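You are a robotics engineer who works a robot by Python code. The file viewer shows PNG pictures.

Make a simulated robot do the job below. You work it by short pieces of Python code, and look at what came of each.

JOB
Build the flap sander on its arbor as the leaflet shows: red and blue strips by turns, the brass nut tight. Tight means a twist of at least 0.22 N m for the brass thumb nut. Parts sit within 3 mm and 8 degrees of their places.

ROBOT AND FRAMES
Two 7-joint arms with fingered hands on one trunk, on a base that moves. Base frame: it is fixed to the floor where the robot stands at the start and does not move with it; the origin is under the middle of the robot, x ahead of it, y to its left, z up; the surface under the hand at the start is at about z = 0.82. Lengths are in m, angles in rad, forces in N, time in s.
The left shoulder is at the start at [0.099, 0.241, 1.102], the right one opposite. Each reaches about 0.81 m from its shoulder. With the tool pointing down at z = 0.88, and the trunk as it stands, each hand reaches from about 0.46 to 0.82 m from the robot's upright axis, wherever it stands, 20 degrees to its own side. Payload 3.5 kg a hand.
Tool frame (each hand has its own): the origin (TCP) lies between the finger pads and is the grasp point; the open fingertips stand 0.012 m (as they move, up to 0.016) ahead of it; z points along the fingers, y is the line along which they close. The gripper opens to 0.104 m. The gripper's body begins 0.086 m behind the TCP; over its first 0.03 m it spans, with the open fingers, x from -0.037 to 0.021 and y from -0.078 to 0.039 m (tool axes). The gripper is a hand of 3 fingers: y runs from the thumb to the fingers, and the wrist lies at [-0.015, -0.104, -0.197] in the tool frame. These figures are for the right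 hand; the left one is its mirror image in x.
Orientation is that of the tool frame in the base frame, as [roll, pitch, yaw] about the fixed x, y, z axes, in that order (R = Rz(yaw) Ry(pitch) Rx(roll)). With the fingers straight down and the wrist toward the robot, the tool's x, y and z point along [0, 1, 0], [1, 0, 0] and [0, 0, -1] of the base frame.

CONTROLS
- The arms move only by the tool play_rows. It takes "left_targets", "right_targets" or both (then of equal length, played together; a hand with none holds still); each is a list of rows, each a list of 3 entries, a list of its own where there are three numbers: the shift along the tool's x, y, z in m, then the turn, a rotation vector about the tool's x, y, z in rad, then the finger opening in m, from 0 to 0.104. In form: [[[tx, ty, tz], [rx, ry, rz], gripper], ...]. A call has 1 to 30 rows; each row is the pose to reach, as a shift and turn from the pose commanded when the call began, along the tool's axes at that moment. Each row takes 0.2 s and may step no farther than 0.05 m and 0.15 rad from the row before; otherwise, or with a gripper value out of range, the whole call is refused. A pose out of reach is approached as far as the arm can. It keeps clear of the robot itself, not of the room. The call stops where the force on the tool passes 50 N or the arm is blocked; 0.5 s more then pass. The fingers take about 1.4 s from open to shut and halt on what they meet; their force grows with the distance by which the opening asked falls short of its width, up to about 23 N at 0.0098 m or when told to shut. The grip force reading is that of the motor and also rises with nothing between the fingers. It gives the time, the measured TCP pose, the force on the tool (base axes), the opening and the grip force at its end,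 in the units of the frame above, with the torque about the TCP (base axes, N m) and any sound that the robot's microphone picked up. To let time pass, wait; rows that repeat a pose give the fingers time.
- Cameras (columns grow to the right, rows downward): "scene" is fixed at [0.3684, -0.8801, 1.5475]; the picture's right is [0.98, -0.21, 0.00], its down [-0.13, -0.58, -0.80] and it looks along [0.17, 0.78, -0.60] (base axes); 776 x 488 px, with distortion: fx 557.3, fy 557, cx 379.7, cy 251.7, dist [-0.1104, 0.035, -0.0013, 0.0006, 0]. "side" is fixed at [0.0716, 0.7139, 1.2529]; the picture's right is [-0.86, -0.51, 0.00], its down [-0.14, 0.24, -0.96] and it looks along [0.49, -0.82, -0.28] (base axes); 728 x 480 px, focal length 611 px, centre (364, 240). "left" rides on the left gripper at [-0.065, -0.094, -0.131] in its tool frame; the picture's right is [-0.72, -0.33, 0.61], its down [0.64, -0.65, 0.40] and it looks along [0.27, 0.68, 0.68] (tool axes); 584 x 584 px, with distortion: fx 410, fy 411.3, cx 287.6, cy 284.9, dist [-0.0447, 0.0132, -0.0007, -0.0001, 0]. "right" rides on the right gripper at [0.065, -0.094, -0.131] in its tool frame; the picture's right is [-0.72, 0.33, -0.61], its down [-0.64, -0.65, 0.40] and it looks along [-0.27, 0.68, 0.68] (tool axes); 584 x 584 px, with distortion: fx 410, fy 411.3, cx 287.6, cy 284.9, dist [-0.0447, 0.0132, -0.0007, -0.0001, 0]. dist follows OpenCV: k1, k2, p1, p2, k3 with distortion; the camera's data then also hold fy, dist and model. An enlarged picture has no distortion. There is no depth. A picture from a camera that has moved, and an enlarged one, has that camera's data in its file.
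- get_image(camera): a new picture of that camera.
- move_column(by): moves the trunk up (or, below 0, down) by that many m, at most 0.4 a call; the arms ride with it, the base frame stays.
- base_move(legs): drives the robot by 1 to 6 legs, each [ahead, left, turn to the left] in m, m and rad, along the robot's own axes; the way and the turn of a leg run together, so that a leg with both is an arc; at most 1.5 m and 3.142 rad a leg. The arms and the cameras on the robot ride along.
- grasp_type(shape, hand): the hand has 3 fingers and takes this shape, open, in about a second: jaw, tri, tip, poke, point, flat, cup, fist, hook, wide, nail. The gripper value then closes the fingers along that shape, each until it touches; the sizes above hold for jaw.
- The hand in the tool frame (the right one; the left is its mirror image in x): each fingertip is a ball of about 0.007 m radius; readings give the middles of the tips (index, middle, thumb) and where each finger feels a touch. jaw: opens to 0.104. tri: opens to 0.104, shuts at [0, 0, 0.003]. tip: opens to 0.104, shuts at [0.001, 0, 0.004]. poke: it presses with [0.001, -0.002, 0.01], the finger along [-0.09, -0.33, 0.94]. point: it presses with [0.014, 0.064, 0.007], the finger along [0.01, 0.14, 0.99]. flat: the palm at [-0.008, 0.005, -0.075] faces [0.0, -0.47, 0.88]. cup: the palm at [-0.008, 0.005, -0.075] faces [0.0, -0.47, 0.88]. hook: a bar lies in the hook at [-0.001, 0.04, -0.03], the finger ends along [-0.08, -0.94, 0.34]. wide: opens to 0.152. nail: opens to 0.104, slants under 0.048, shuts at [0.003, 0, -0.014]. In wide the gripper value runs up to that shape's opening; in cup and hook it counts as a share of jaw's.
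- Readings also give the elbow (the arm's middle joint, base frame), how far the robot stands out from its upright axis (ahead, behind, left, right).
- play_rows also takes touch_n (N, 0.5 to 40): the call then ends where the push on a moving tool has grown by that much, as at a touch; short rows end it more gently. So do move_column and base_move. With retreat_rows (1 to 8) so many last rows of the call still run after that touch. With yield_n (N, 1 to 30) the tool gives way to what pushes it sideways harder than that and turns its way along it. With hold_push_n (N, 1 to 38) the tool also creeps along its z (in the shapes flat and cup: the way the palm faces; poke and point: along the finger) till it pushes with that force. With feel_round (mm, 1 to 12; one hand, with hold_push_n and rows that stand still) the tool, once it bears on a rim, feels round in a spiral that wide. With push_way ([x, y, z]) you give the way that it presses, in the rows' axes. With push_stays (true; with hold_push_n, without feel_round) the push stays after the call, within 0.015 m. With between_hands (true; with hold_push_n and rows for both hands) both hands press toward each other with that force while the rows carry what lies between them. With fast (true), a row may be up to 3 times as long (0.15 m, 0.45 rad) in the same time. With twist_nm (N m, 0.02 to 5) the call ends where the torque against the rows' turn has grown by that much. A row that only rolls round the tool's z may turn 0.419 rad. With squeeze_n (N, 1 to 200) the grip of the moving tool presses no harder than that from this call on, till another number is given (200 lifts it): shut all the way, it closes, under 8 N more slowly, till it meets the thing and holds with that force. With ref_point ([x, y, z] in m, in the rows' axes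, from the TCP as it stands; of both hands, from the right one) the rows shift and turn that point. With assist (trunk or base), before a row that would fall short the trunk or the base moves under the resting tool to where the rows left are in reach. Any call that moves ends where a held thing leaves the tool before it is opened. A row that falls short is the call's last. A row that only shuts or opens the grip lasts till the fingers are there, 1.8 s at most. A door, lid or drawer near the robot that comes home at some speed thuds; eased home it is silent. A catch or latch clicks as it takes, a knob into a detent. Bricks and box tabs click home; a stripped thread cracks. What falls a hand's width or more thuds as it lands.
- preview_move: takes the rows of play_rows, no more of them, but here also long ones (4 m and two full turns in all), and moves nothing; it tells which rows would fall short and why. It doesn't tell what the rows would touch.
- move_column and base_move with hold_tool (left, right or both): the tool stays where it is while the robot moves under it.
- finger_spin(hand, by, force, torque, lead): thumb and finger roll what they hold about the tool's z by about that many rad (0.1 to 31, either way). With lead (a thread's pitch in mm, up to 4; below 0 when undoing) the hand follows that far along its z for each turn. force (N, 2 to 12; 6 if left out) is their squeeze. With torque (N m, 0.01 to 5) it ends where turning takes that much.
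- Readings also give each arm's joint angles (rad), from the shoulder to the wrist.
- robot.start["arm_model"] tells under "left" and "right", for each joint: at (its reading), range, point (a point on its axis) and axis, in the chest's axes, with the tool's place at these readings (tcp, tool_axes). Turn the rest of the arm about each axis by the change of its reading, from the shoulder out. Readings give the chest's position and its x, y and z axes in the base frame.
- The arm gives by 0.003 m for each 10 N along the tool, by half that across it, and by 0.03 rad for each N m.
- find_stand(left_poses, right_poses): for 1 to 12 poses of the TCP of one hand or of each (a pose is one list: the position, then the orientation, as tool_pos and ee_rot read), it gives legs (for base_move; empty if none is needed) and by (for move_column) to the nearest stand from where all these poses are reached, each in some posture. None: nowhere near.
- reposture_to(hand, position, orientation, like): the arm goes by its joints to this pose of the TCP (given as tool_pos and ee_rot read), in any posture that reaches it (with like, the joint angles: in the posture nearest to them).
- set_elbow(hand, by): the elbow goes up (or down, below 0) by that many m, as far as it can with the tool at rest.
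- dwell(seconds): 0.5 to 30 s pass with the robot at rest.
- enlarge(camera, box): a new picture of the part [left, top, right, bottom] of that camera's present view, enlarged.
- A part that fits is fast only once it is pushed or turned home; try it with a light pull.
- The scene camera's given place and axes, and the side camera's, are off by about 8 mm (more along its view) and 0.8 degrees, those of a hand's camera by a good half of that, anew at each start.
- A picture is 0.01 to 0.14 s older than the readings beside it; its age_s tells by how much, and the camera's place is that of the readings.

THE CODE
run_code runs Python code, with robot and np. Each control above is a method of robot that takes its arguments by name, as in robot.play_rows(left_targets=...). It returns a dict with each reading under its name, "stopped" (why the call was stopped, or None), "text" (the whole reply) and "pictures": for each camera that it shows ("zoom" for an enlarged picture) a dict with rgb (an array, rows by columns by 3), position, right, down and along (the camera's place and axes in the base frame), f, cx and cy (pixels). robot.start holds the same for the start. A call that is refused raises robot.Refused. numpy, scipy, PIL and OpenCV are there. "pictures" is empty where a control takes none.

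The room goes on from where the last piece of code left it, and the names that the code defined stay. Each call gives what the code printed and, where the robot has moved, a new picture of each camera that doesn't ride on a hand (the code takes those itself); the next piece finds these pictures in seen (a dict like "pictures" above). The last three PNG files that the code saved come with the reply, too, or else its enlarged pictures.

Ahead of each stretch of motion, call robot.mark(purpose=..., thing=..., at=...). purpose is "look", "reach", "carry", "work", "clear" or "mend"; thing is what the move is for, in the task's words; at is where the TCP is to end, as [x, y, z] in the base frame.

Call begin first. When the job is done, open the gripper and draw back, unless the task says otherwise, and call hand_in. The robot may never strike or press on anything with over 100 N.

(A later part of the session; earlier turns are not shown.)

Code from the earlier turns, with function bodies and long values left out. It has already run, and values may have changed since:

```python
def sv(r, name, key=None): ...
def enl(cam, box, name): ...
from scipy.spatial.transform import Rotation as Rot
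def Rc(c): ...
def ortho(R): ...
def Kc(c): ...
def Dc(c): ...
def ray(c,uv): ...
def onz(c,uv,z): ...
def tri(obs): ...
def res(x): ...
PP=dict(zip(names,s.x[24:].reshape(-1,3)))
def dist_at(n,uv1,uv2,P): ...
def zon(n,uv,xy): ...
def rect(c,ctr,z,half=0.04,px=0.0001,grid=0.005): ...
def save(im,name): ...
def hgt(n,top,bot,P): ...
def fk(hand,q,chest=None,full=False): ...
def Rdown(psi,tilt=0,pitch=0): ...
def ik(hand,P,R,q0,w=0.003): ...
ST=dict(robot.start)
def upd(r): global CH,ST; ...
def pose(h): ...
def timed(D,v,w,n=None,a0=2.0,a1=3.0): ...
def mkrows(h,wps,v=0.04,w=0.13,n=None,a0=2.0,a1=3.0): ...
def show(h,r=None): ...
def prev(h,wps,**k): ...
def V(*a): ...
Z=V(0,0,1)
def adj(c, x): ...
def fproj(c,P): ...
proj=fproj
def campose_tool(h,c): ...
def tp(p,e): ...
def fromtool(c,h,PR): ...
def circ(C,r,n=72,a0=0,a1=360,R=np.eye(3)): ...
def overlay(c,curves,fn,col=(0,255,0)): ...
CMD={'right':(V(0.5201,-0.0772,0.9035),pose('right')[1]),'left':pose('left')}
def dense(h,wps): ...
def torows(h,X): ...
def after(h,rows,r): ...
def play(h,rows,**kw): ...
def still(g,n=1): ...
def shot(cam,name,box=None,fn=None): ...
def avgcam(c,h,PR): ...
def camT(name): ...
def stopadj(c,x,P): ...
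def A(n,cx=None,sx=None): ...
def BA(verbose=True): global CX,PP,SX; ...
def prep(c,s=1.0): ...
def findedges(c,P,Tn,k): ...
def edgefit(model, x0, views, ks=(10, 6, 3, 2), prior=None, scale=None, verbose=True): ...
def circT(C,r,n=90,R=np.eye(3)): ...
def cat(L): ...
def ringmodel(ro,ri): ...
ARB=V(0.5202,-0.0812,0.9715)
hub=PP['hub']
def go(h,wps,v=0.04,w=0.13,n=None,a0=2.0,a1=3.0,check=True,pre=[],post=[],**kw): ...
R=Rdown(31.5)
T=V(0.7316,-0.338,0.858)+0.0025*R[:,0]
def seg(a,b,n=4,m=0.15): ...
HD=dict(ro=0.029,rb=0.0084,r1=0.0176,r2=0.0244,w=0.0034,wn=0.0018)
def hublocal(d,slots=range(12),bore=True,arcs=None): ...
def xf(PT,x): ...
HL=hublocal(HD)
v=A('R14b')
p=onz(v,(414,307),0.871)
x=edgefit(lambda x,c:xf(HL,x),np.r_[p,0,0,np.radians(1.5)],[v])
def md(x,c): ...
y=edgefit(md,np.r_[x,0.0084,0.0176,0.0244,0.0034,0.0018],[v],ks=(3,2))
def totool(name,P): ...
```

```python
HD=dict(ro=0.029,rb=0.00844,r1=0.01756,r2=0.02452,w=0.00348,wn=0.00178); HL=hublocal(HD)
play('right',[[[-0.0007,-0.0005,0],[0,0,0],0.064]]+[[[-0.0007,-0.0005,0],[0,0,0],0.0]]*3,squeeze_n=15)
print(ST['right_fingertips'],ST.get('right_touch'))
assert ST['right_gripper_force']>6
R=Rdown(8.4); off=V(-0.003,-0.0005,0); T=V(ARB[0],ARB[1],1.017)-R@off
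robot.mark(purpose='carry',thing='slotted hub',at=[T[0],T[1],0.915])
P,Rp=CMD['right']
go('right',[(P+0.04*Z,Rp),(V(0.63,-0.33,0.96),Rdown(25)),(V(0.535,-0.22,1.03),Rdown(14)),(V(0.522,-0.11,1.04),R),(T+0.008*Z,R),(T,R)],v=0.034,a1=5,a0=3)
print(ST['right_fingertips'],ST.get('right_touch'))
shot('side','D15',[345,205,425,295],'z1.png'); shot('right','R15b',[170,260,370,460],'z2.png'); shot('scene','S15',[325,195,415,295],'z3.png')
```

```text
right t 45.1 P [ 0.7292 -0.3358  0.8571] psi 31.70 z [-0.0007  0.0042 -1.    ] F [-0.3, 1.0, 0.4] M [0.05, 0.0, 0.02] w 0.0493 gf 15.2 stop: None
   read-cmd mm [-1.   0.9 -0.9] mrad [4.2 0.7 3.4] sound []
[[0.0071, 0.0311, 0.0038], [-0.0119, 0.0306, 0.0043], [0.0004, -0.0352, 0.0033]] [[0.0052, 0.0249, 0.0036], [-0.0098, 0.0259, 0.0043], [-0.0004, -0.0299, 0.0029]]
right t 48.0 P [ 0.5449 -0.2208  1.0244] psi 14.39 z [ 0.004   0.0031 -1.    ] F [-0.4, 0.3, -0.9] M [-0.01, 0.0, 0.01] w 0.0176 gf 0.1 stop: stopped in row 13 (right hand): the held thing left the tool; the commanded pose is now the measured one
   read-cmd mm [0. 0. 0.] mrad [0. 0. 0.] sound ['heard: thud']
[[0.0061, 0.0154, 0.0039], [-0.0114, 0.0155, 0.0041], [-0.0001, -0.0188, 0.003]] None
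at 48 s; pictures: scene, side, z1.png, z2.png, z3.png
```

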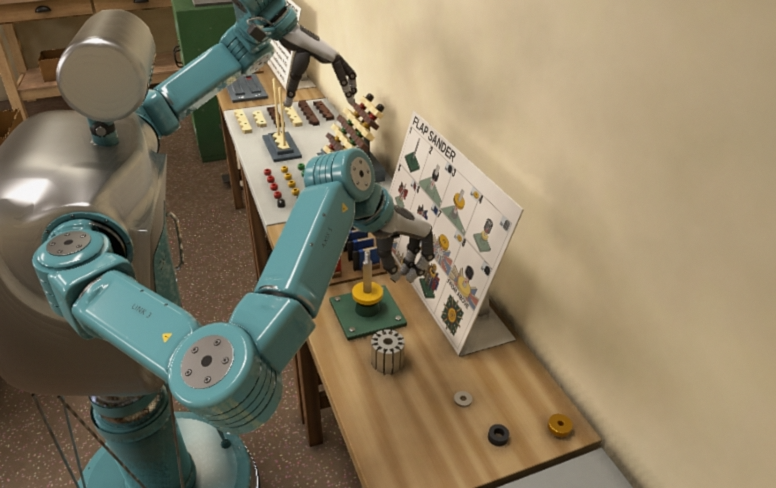

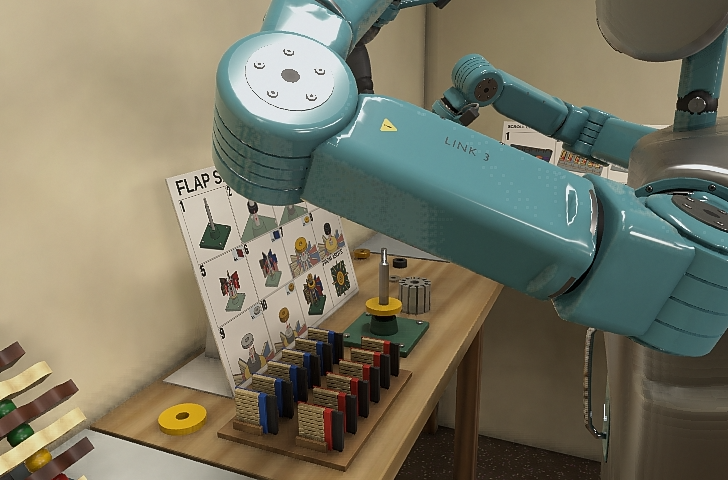

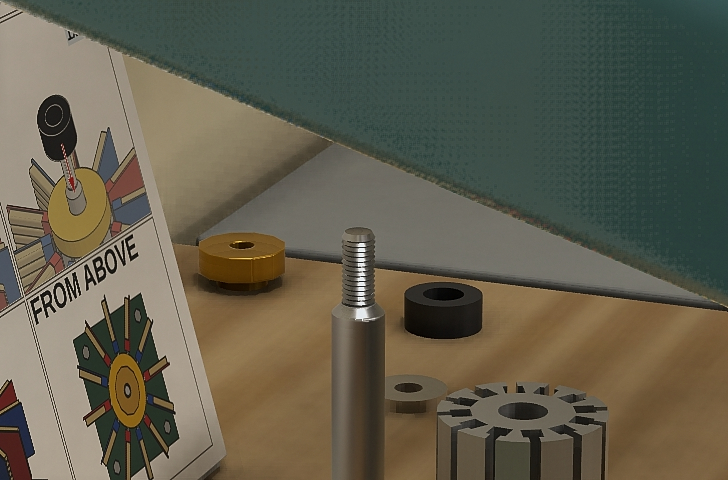

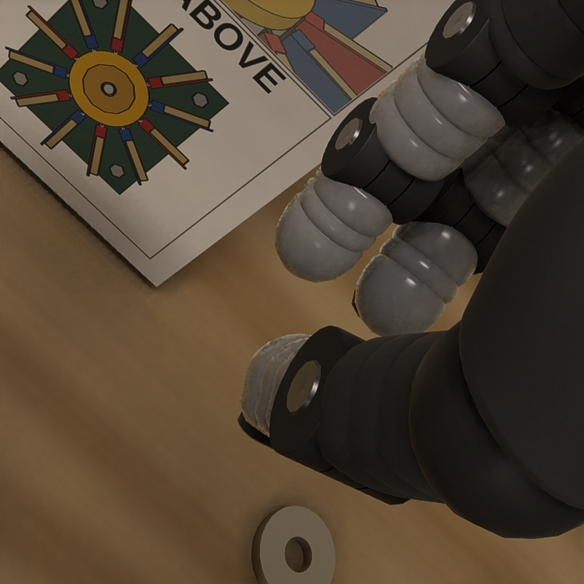

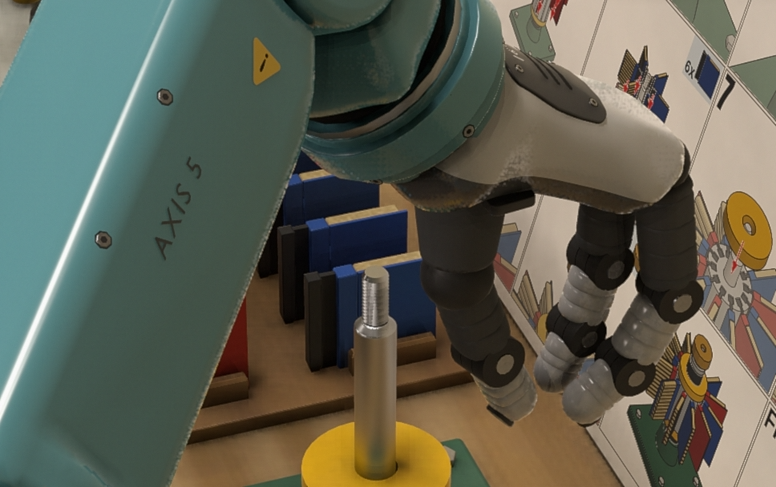

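```python
shot('side','D16',[385,255,455,325],'z1.png'); shot('scene','S16',[350,312,430,392],'z2.png'); shot('right','R16',fn='z3.png')
```

```text
at 48 s; pictures: z1.png, z2.png, z3.png
```

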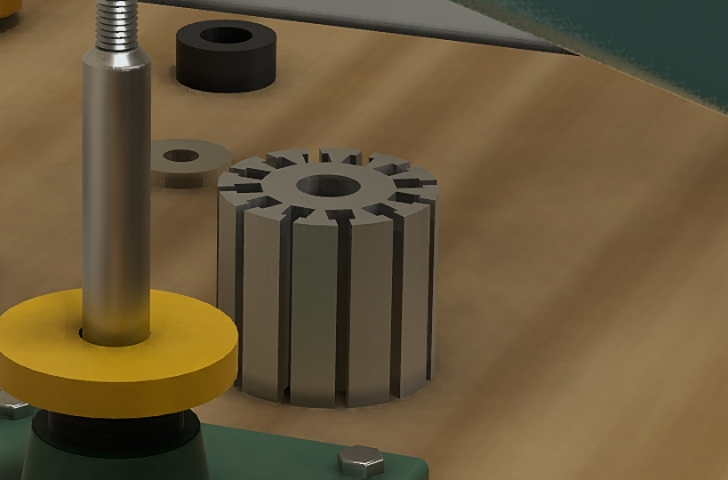

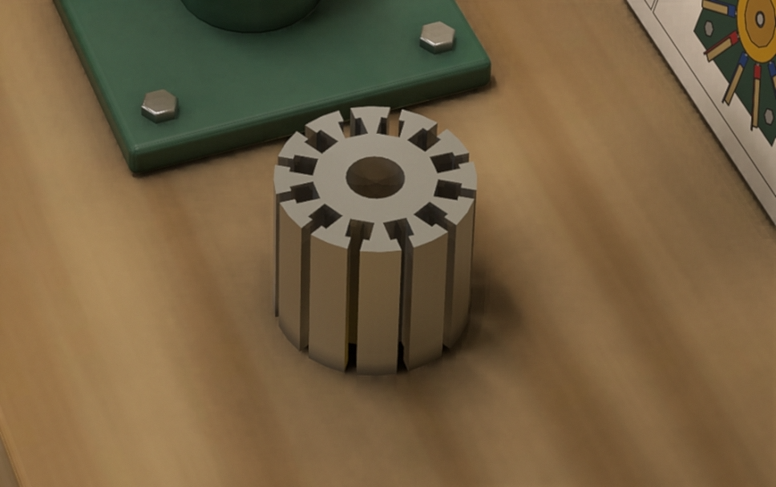

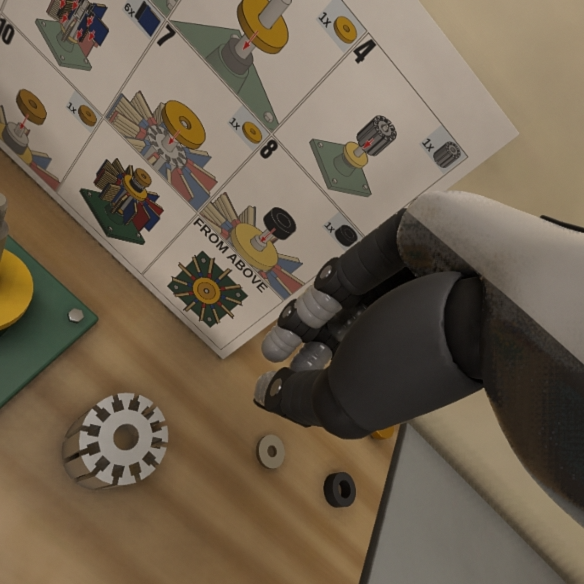

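```python
shot('right','R16b',[55,380,185,510],'z1.png')
p,e=tri([(A('D16'),V(328,185)),(A('S16'),V(375,178))]); print(p,e)
best=[]
for a in (0,10,20):
    x=edgefit(lambda x,c:xf(HL,x),np.r_[p,0,0,np.radians(a)],[A('S16'),A('D16')],ks=(8,5,3,2)); print(x,np.degrees(x[5]))
v=A('R16b'); 
for a in (0,10,20):
    y=edgefit(lambda x,c:xf(HL,x),np.r_[onz(v,(317,256),0.8715),0,0,np.radians(a)],[v],ks=(8,5,3,2)); print(y,np.degrees(y[5]))
```

```text
[ 0.5301 -0.2122  0.8713] [array([0.7, 0.4]), array([ 0.6, -0.5])]
   fit: n 582 of 768 inl 1.0 med 0.19
[ 0.5301 -0.212   0.8714  0.0009  0.0022  0.0851] 4.876294103811962
   fit: n 577 of 768 inl 1.0 med 0.19
[ 0.5301 -0.212   0.8714  0.0009  0.0023  0.0851] 4.874619678402394
   fit: n 314 of 768 inl 0.94 med 0.23
[ 0.5301 -0.212   0.8714  0.0012  0.0042  0.391 ] 22.404252235385968
   fit: n 116 of 384 inl 0.84 med 0.13
[ 0.5294 -0.2116  0.8712  0.0021  0.0018 -0.0457] -2.6186681072635456
   fit: n 128 of 384 inl 0.8 med 0.11
[ 0.5294 -0.2116  0.8711  0.0037 -0.      0.2185] 12.520090626525128
   fit: n 121 of 384 inl 0.96 med 0.25
[ 0.5293 -0.2116  0.8714  0.0032  0.0022  0.3139] 17.98519149279667
at 48 s; pictures: z1.png
```

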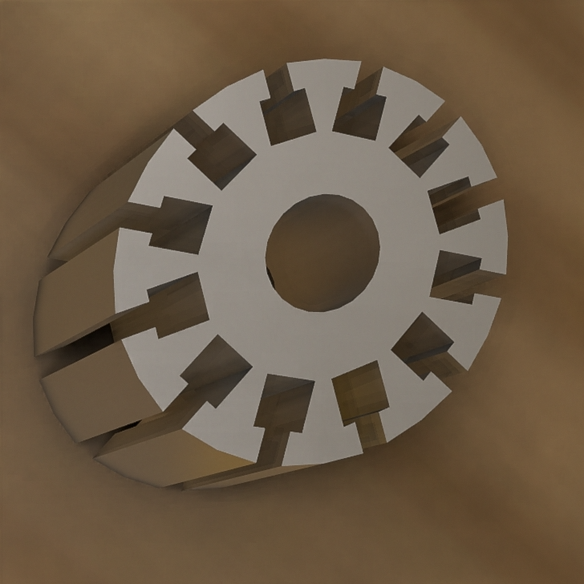

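```python
R=Rdown(19.9); T=V(0.5298,-0.2118,0.847)+0.0027*R[:,0]+0.0005*R[:,1]
robot.mark(purpose='mend',thing='slotted hub',at=T.tolist())
go('right',[(V(0.533,-0.211,0.96),R,0.07),(T+0.07*Z,R,0.076),(T+0.03*Z,R),(T,R)],v=0.028,a1=4)
print(ST['right_width'])
play('right',still(0.0,4),squeeze_n=200)
print(ST['right_fingertips'],ST.get('right_touch'))
def hubtool(name,x0):
    ct=camT(name); 
    def m(x,c):
        P,T=xf(HL,np.r_[0,0,0,x[3:6]]); F=np.diag([1,-1,-1.]); return P@F+x[:3],T@F
    best=None
    x=edgefit(m,x0,[ct],ks=(14,8,5,3,2)); return x,m
shot('right','R17b',[190,250,390,450],'z1.png')
x,m=hubtool('R17b',np.r_[-0.003,-0.001,-0.0245,0,0,np.radians(15)]); print(x,np.degrees(x[3:])); overlay(camT('R17b'),[m(x,0)[0]],'z1.png'); xh=x
```

```text
right t 51.0 P [ 0.5301 -0.2095  0.8474] psi 20.18 z [ 0.005  -0.0003 -1.    ] F [0.4, 0.3, -0.1] M [0.04, 0.02, -0.02] w 0.0792 gf 0.0 stop: None
   read-cmd mm [ 0.7 -0.4  0.4] mrad [-0.3 -5.   4.9] sound []
0.0792
right t 53.6 P [ 0.5302 -0.21    0.8472] psi 20.18 z [ 0.0057 -0.0022 -1.    ] F [0.0, -0.8, 0.1] M [-0.01, -0.07, -0.06] w 0.0452 gf 22.8 stop: None
   read-cmd mm [ 0.8 -0.9  0.2] mrad [-2.2 -5.7  4.9] sound []
[[0.0062, 0.0257, 0.0047], [-0.0121, 0.0302, 0.0031], [0.0012, -0.0342, 0.0036]] [[0.0068, 0.0269, 0.0047], [-0.0096, 0.0261, 0.0043], [0.0001, -0.0305, 0.0027]]
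   fit: n 220 of 384 inl 1.0 med 0.06
[-0.0006 -0.0007 -0.0242  0.0056 -0.0056  0.2599] [ 0.3218 -0.3219 14.8897]
at 54 s; pictures: scene, side, z1.png
```

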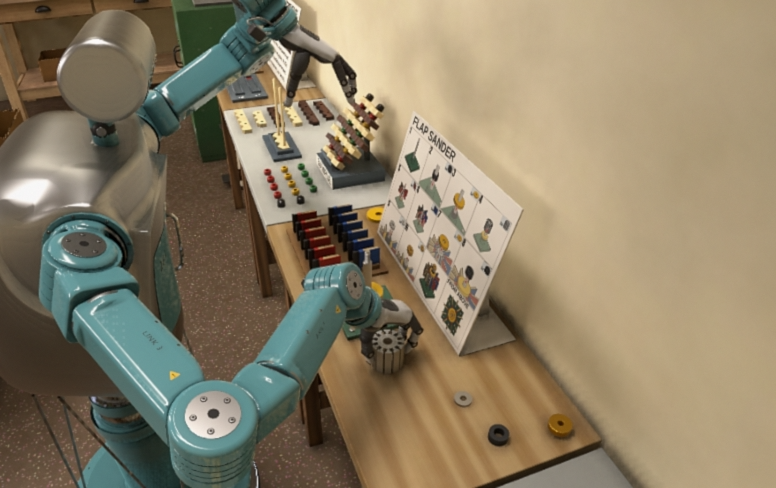

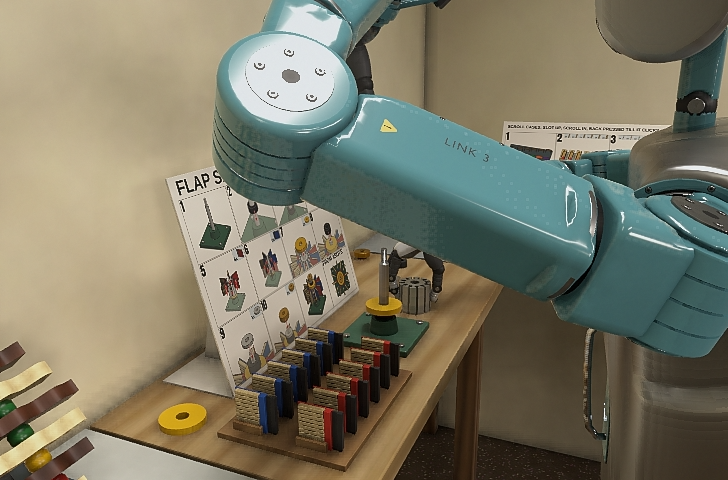

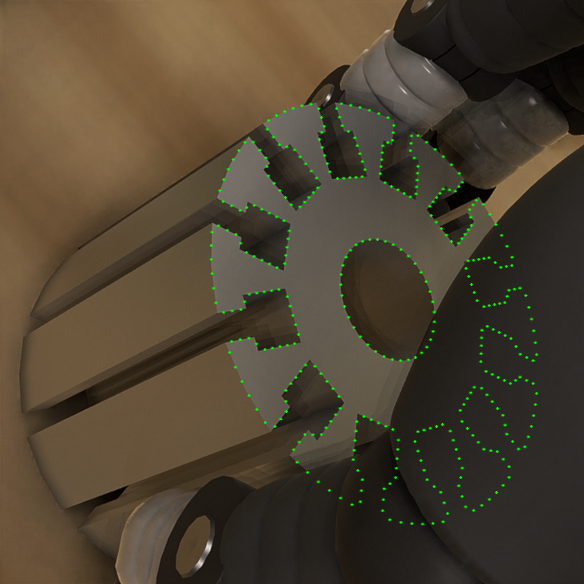

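```python
play('right',[[[0,0,-z],[0,0,0],0.0] for z in (0,0.002,0.006,0.010,0.010,0.010,0.010)],squeeze_n=10)
print(ST['right_fingertips'],ST.get('right_touch')); print([l for l in ST['text'].split('\n') if 'mean' in l])
shot('right','R18b',[190,250,390,450],'z1.png'); shot('side','D18',[375,235,465,325],'z2.png')
x,m=hubtool('R18b',xh); print(x,np.degrees(x[3:])); overlay(camT('R18b'),[m(x,0)[0]],'z1.png'); xh=x
```

```text
right t 55.1 P [ 0.5285 -0.2087  0.8582] psi 20.24 z [ 0.0072 -0.0005 -1.    ] F [0.5, 0.7, -2.4] M [0.04, 0.02, 0.01] w 0.0448 gf 10.2 stop: None
   read-cmd mm [-0.9  0.4  1.2] mrad [-0.6 -7.2  5.9] sound []
[[0.0062, 0.0257, 0.0047], [-0.0105, 0.0302, 0.0037], [0.0001, -0.0353, 0.0029]] [[0.0073, 0.0257, 0.003], [-0.0101, 0.026, 0.0047], [0.0001, -0.0297, 0.0025]]
['left_mean force: [-0.43, -0.12, 0.08]', 'right_mean force: [0.16, 0.2, -2.21]']
   fit: n 225 of 384 inl 1.0 med 0.06
[-0.0013 -0.001  -0.0238  0.0122 -0.0255  0.2618] [ 0.701  -1.4597 14.9985]
at 55 s; pictures: scene, side, z2.png, z1.png
```

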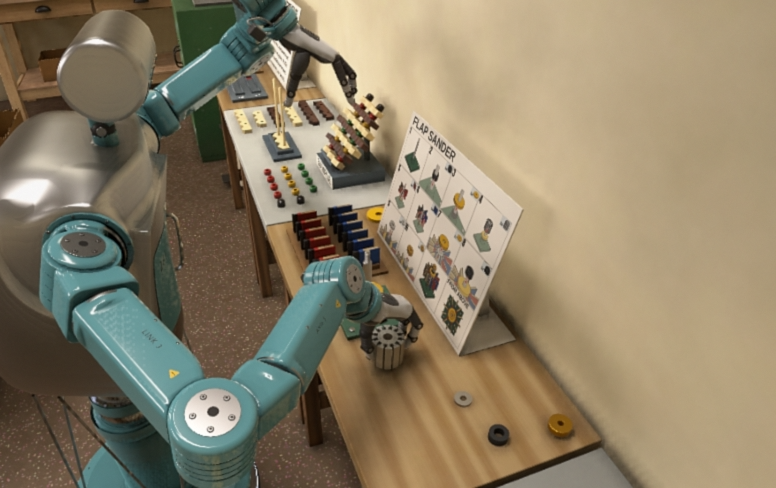

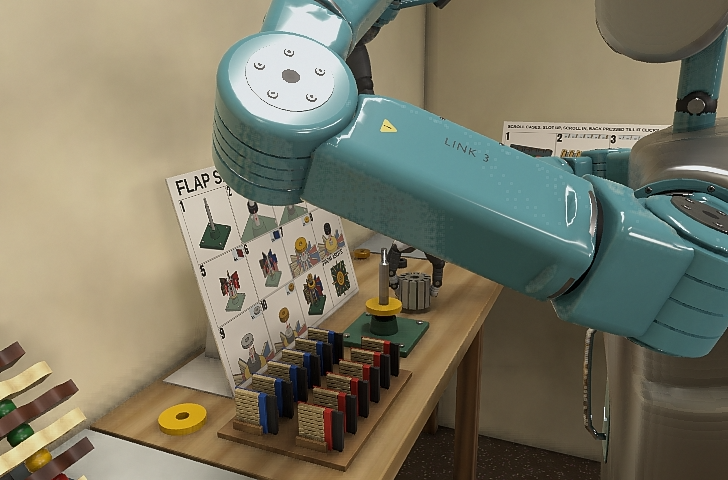

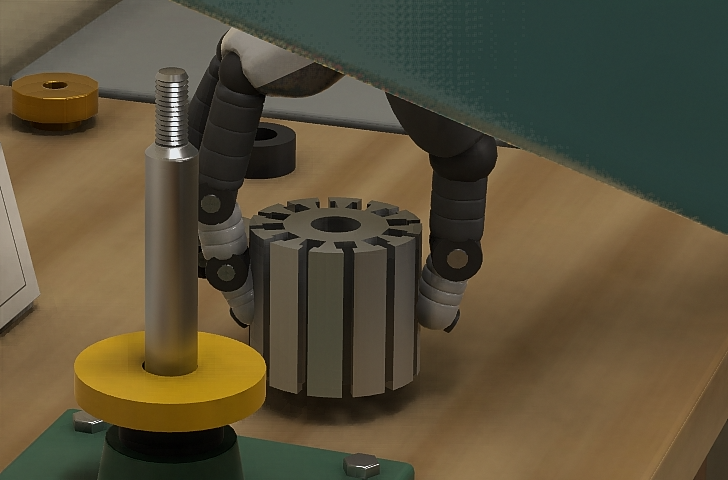

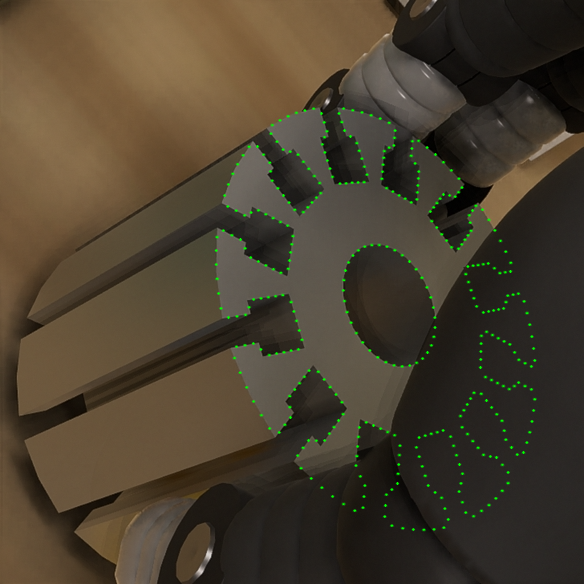

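```python
R=Rdown(23.2); off=V(-0.001,-0.0007,0); T=V(ARB[0],ARB[1],1.007)-R@off
robot.mark(purpose='carry',thing='slotted hub',at=[T[0],T[1],0.903])
P,Rp=CMD['right']
go('right',[(P+0.11*Z,Rp),(V(0.526,-0.15,1.025),R),(T+0.01*Z,R),(T,R)],v=0.028,a1=5,a0=3)
print(ST['right_fingertips'],ST.get('right_touch'))
shot('side','D19',[345,205,425,295],'z1.png'); shot('right','R19b',[190,250,390,450],'z2.png'); shot('scene','S19',[325,195,415,295],'z3.png')
x,m=hubtool('R19b',xh); print(x,np.degrees(x[3:])); overlay(camT('R19b'),[m(x,0)[0]],'z2.png'); xh=x
```

```text
right t 58.4 P [ 0.5192 -0.0797  1.0059] psi 23.16 z [-0.0016 -0.0029 -1.    ] F [-0.2, 0.0, -2.8] M [0.02, 0.0, -0.02] w 0.0456 gf 10.2 stop: None
   read-cmd mm [-1.2  0.3 -1.1] mrad [-2.9  1.6 -0.7] sound []
[[0.0058, 0.0242, 0.0037], [-0.0105, 0.0302, 0.0037], [-0.0007, -0.0357, 0.0033]] [[0.0075, 0.0255, 0.0027], [-0.0094, 0.0255, 0.0041], [-0.0011, -0.0292, 0.0025]]
   fit: n 220 of 384 inl 1.0 med 0.06
[-0.0016 -0.0014 -0.0239  0.0125 -0.0241  0.2726] [ 0.7163 -1.3837 15.6208]
at 58 s; pictures: scene, side, z1.png, z3.png, z2.png
```

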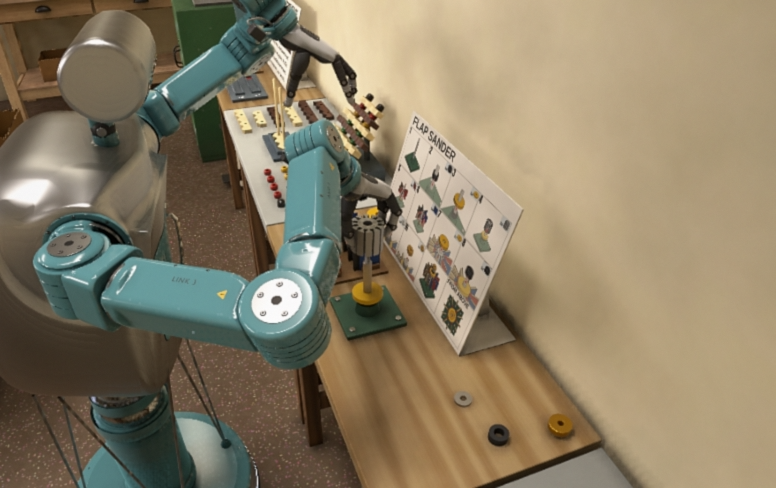

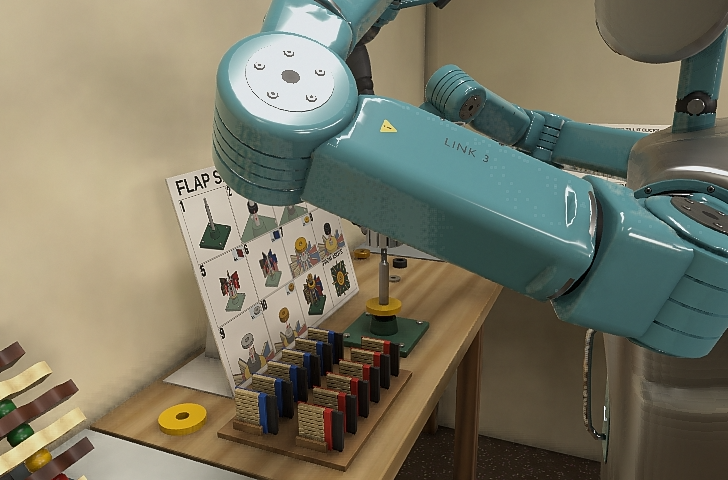

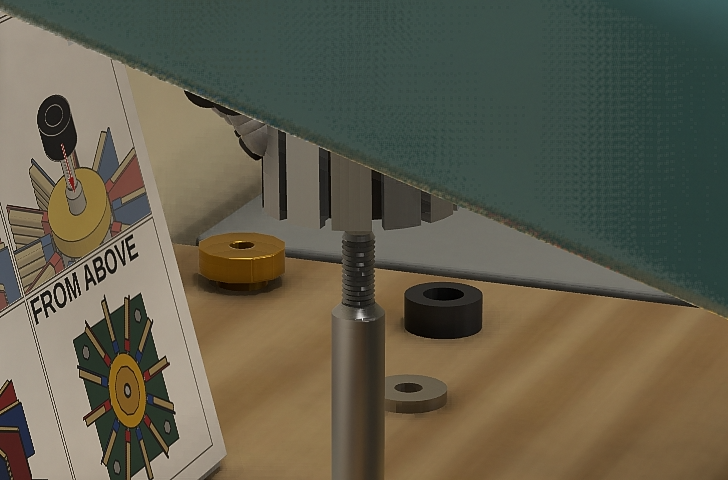

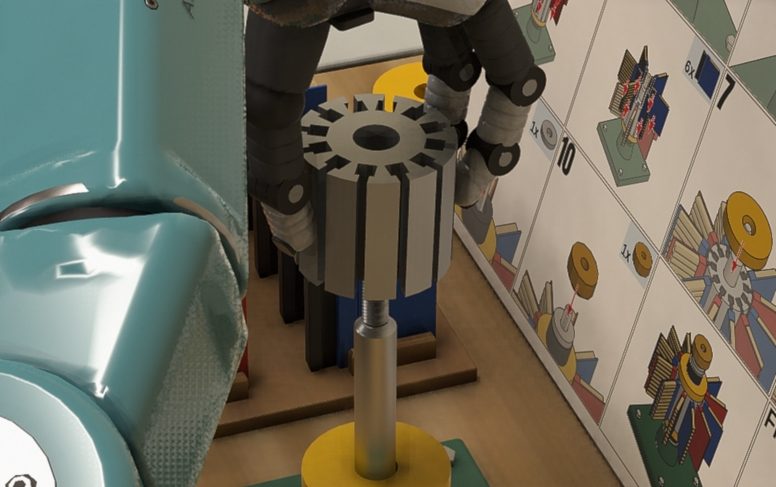

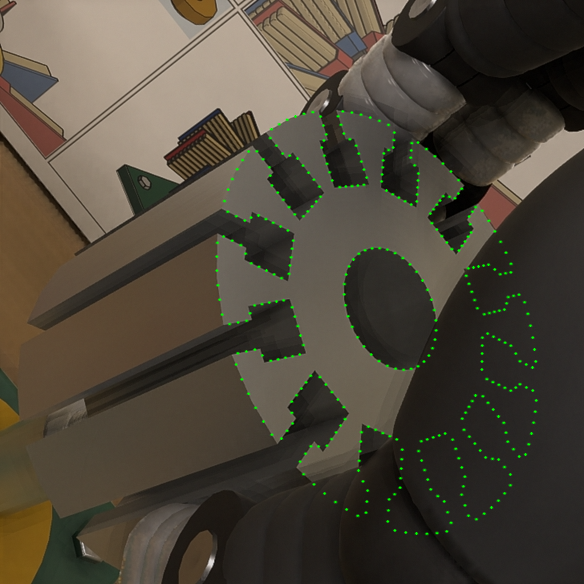

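```python
def toworld(name,Pt,Rt=None):
    c=A(name); ct=camT(name); R=Rc(c).T@Rc(ct); P=c['position']+R@(np.array(Pt)-ct['position']); return P if Rt is None else (P,R@Rt)
def Rx(x): return Rot.from_rotvec([x[3],x[4],0]).as_matrix()@Rot.from_rotvec([0,0,x[5]]).as_matrix()
Ph,Rh=toworld('R19b',xh[:3],np.diag([1,-1,-1.])@Rx(xh)); ph=np.arctan2(Rh[1,0],Rh[0,0]); print(Ph,Rh[:,2],np.degrees(ph)%30)
x0=np.r_[Ph,-Rh[1,2],Rh[0,2],ph]
xs=edgefit(lambda x,c:xf(HL,x),x0,[A('S19')],ks=(6,3,2)); print('scene',xs)
xb=edgefit(lambda x,c:xf(HL,x),x0,[A('S19'),A('R19b')],ks=(6,3,2)); print('both',xb)
print('bottom',Ph-0.05*Rh[:,2], 'arb',ARB)
overlay(A('D19'),[circ(Ph-0.05*Rh[:,2],0.029,R=Rh),circ(ARB-0.029*Z,0.008)],'z1.png')
shot('right','R19',fn='z2.png')
```

```text
[ 0.5198 -0.0811  1.0307] [ 0.0228 -0.0153  0.9996] 8.760760123777374
   fit: n 247 of 384 inl 1.0 med 0.21
scene [ 0.5212 -0.0794  1.0291  0.0137  0.0251  2.2478]
   fit: n 413 of 768 inl 0.91 med 0.35
both [ 0.5205 -0.0812  1.0301  0.0131  0.018   2.2499]
bottom [ 0.5186 -0.0803  0.9807] arb [ 0.5202 -0.0812  0.9715]
at 58 s; pictures: z1.png, z2.png
```

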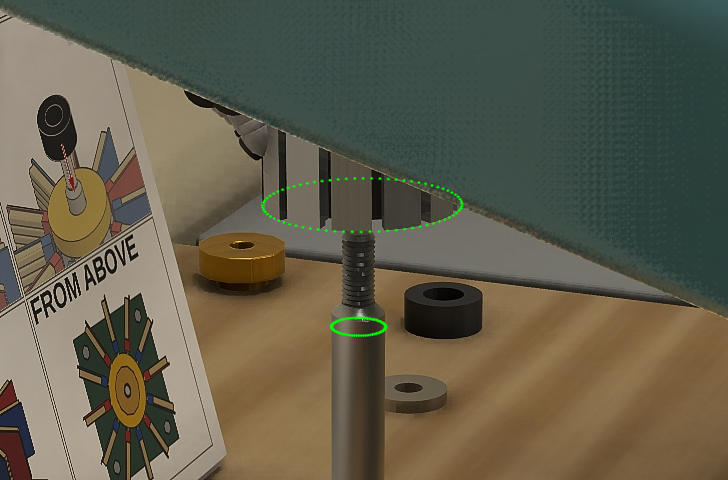

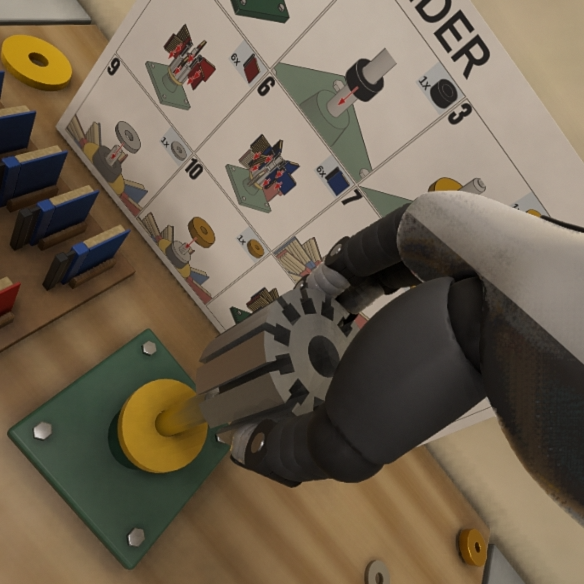

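```python
Pc,Rcm=CMD['right']; Rn=Rot.from_rotvec([-0.0165,-0.022,0]).as_matrix()@Rcm
Q=Pc+V(-0.0002,-0.0005,0)
go('right',[(Q-0.004*Z,Rn),(Q-0.016*Z,Rn),(V(Q[0],Q[1],0.900),Rn)],v=0.012,a0=1,a1=1,touch_n=4.5)
print(ST['right_fingertips'],ST.get('right_touch'))
shot('scene','S20',[325,215,415,315],'z3.png');shot('side','D20',[335,235,435,335],'z1.png')
```

```text
right t 63.5 P [ 0.52   -0.0798  0.9052] psi 23.29 z [ 0.0191 -0.0125 -0.9997] F [-0.7, 1.8, -1.0] M [0.04, -0.09, 0.01] w 0.0421 gf 10.1 stop: stopped in row 10 (right hand): the force on the tool changed by as much as was asked; the commanded pose now lies on the row's line, as far along as the tool got
   read-cmd mm [0. 0. 0.] mrad [0. 0. 0.] sound []
[[0.0054, 0.0257, 0.0037], [-0.0111, 0.0286, 0.004], [0.0009, -0.0324, 0.0029]] [[0.0051, 0.026, 0.0061], [-0.0081, 0.0252, 0.0092], [0.0004, -0.0299, 0.0034]]
at 63 s; pictures: scene, side, z3.png, z1.png
```

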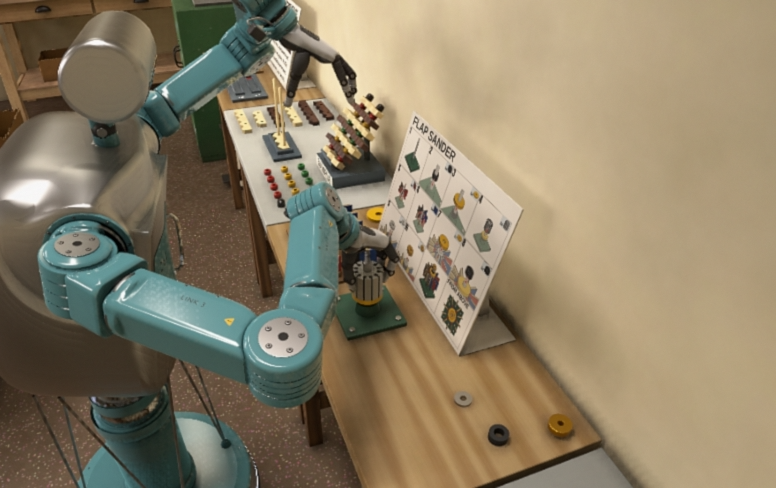

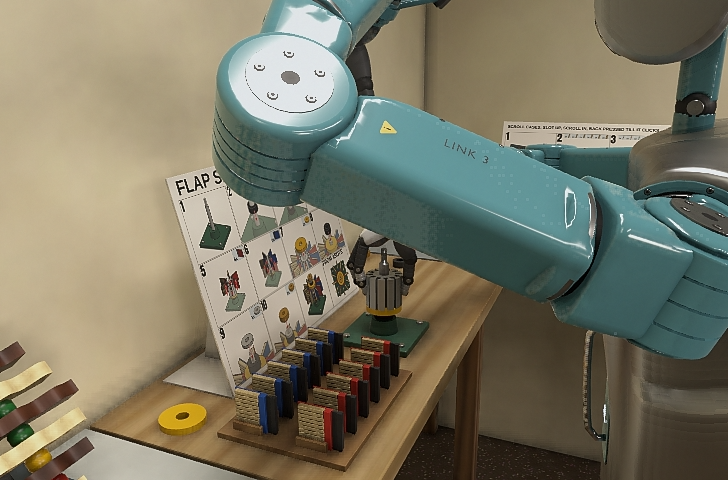

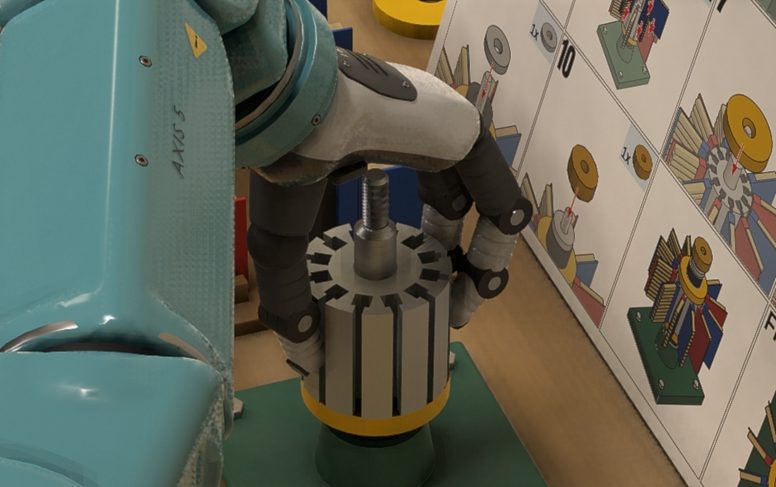

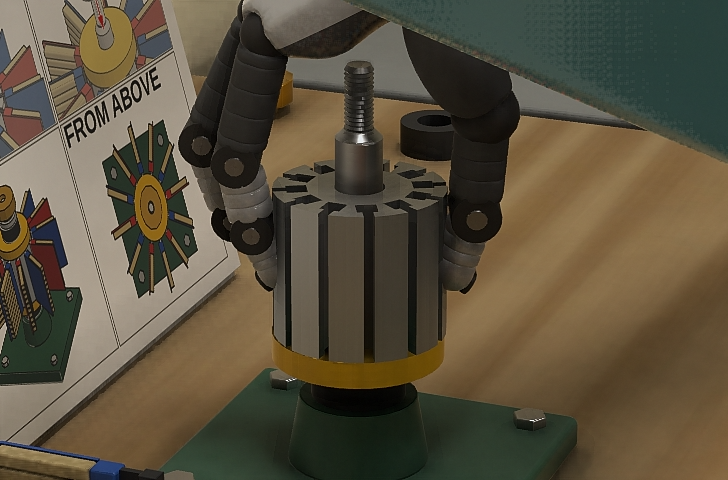

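```python
robot.mark(purpose='clear',thing='slotted hub',at=[0.50,-0.24,0.985])
play('right',still(0.082))
print(ST['right_fingertips'],ST.get('right_touch'))
assert ST.get('right_touch') is None or all(t is None for t in ST['right_touch'])
P,Rn=CMD['right']
go('right',[(P+0.035*Z,Rn,0.082),(P+0.065*Z-0.05*Rn[:,0],Rdown(26),0.08),(V(0.515,-0.21,0.985),Rdown(36),0.065),(V(0.50,-0.24,0.985),Rdown(40),0.056)],v=0.03,a1=4)
shot('right','R21',fn='z1.png'); shot('right','R21b',[110,90,240,220],'z2.png'); shot('side','D21',[335,235,435,335],'z3.png')
```

```text
right t 64.9 P [ 0.5202 -0.0811  0.9058] psi 23.29 z [ 0.0199 -0.0143 -0.9997] F [0.2, 0.1, 0.6] M [0.04, 0.0, 0.03] w 0.0818 gf 0.1 stop: None
   read-cmd mm [ 0.2 -1.3  0.6] mrad [-1.8 -0.8 -0. ] sound []
[[0.0059, 0.0495, 0.0035], [-0.0109, 0.048, 0.0046], [-0.0003, -0.049, 0.0032]] None
right t 67.3 P [ 0.4984 -0.2403  0.9865] psi 40.06 z [ 0.0024 -0.0019 -1.    ] F [-1.0, -0.2, 0.0] M [0.01, 0.02, -0.01] w 0.0563 gf 0.0 stop: None
   read-cmd mm [-1.6 -0.3  1.5] mrad [-1.9 -2.4  1.1] sound []
at 67 s; pictures: scene, side, z1.png, z2.png, z3.png
```

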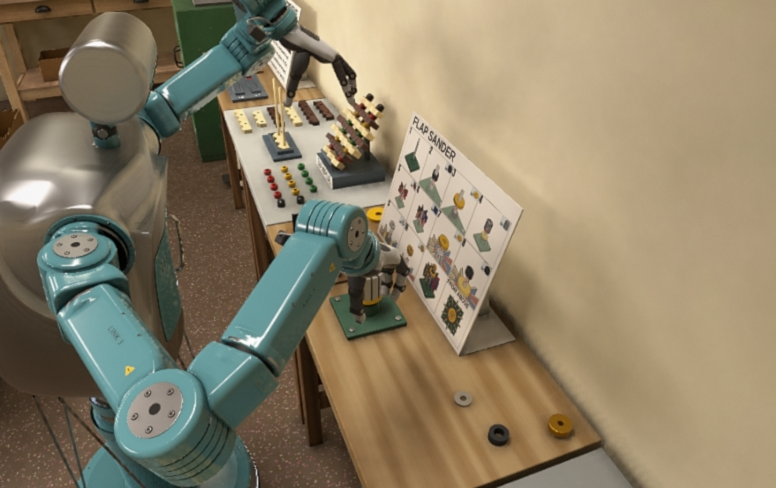

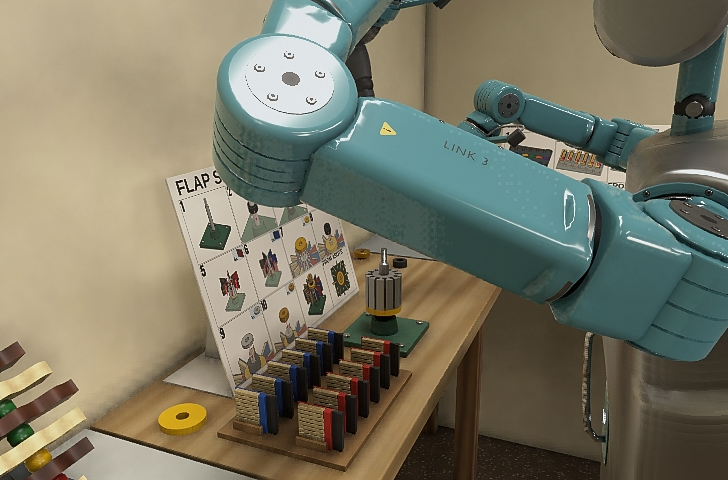

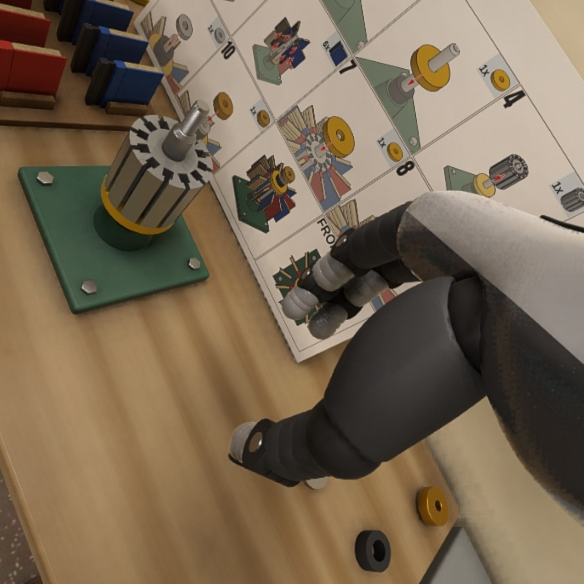

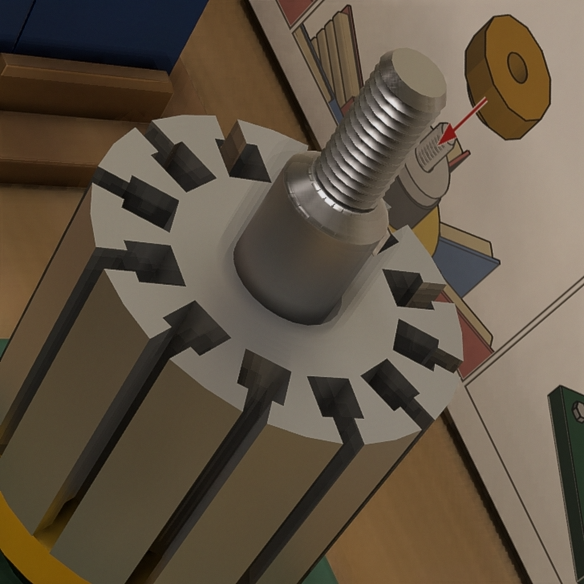

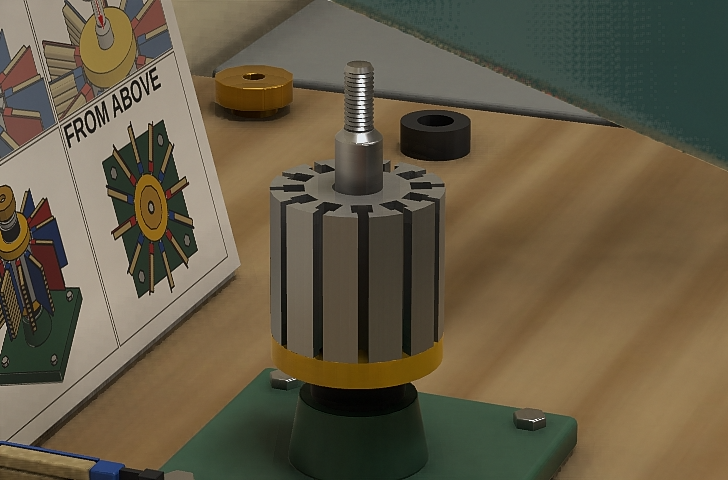

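```python
shot('right','R21a',[10,140,230,320],'z1.png')
shot('scene','S21',[215,50,415,230],'z2.png'); shot('left','L21',fn='z3.png')
def hubfit(views,x0,tries=(0,),ks=(10,6,3,2),HLx=None):
    HLx=HLx or HL
    pr=lambda y: np.r_[y[3]/0.004,y[4]/0.004]
    return edgefit(lambda x,c:xf(HLx,x),x0,views,ks=ks,prior=pr)
x0=np.r_[ARB[0],ARB[1],0.9275,0,0,np.radians(8.5)]
for vs in (['R21b'],['D21'],['R21b','D21']):
    x=hubfit([A(v) for v in vs],x0,ks=(16,10,6,3,2)); print(vs,x,np.degrees(x[5]))
for n in('b1','b2','b4'): print(n,proj(A('R21a'),PP[n]))
print(proj(A('R21b'),PP['tip']))
```

```text
fit: n 73 of 384 inl 0.85 med 0.38
['R21b'] [ 0.5239 -0.0753  0.9228 -0.0027  0.0017  0.121 ] 6.931681819379488
   fit: n 284 of 384 inl 1.0 med 0.09
['D21'] [ 0.524  -0.0869  0.9272 -0.0001  0.0011  0.0568] 3.2571283521852616
   fit: n 496 of 768 inl 0.95 med 0.14
['R21b', 'D21'] [ 0.5195 -0.0802  0.93    0.002   0.0008  0.0554] 3.1716558926853753
b1 [[494.1877 382.2767]]
b2 [[220.4846 442.0132]]
b4 [[101.0133 158.4118]]
[[424.8405  85.7634]]
at 67 s; pictures: z1.png, z2.png, z3.png
```

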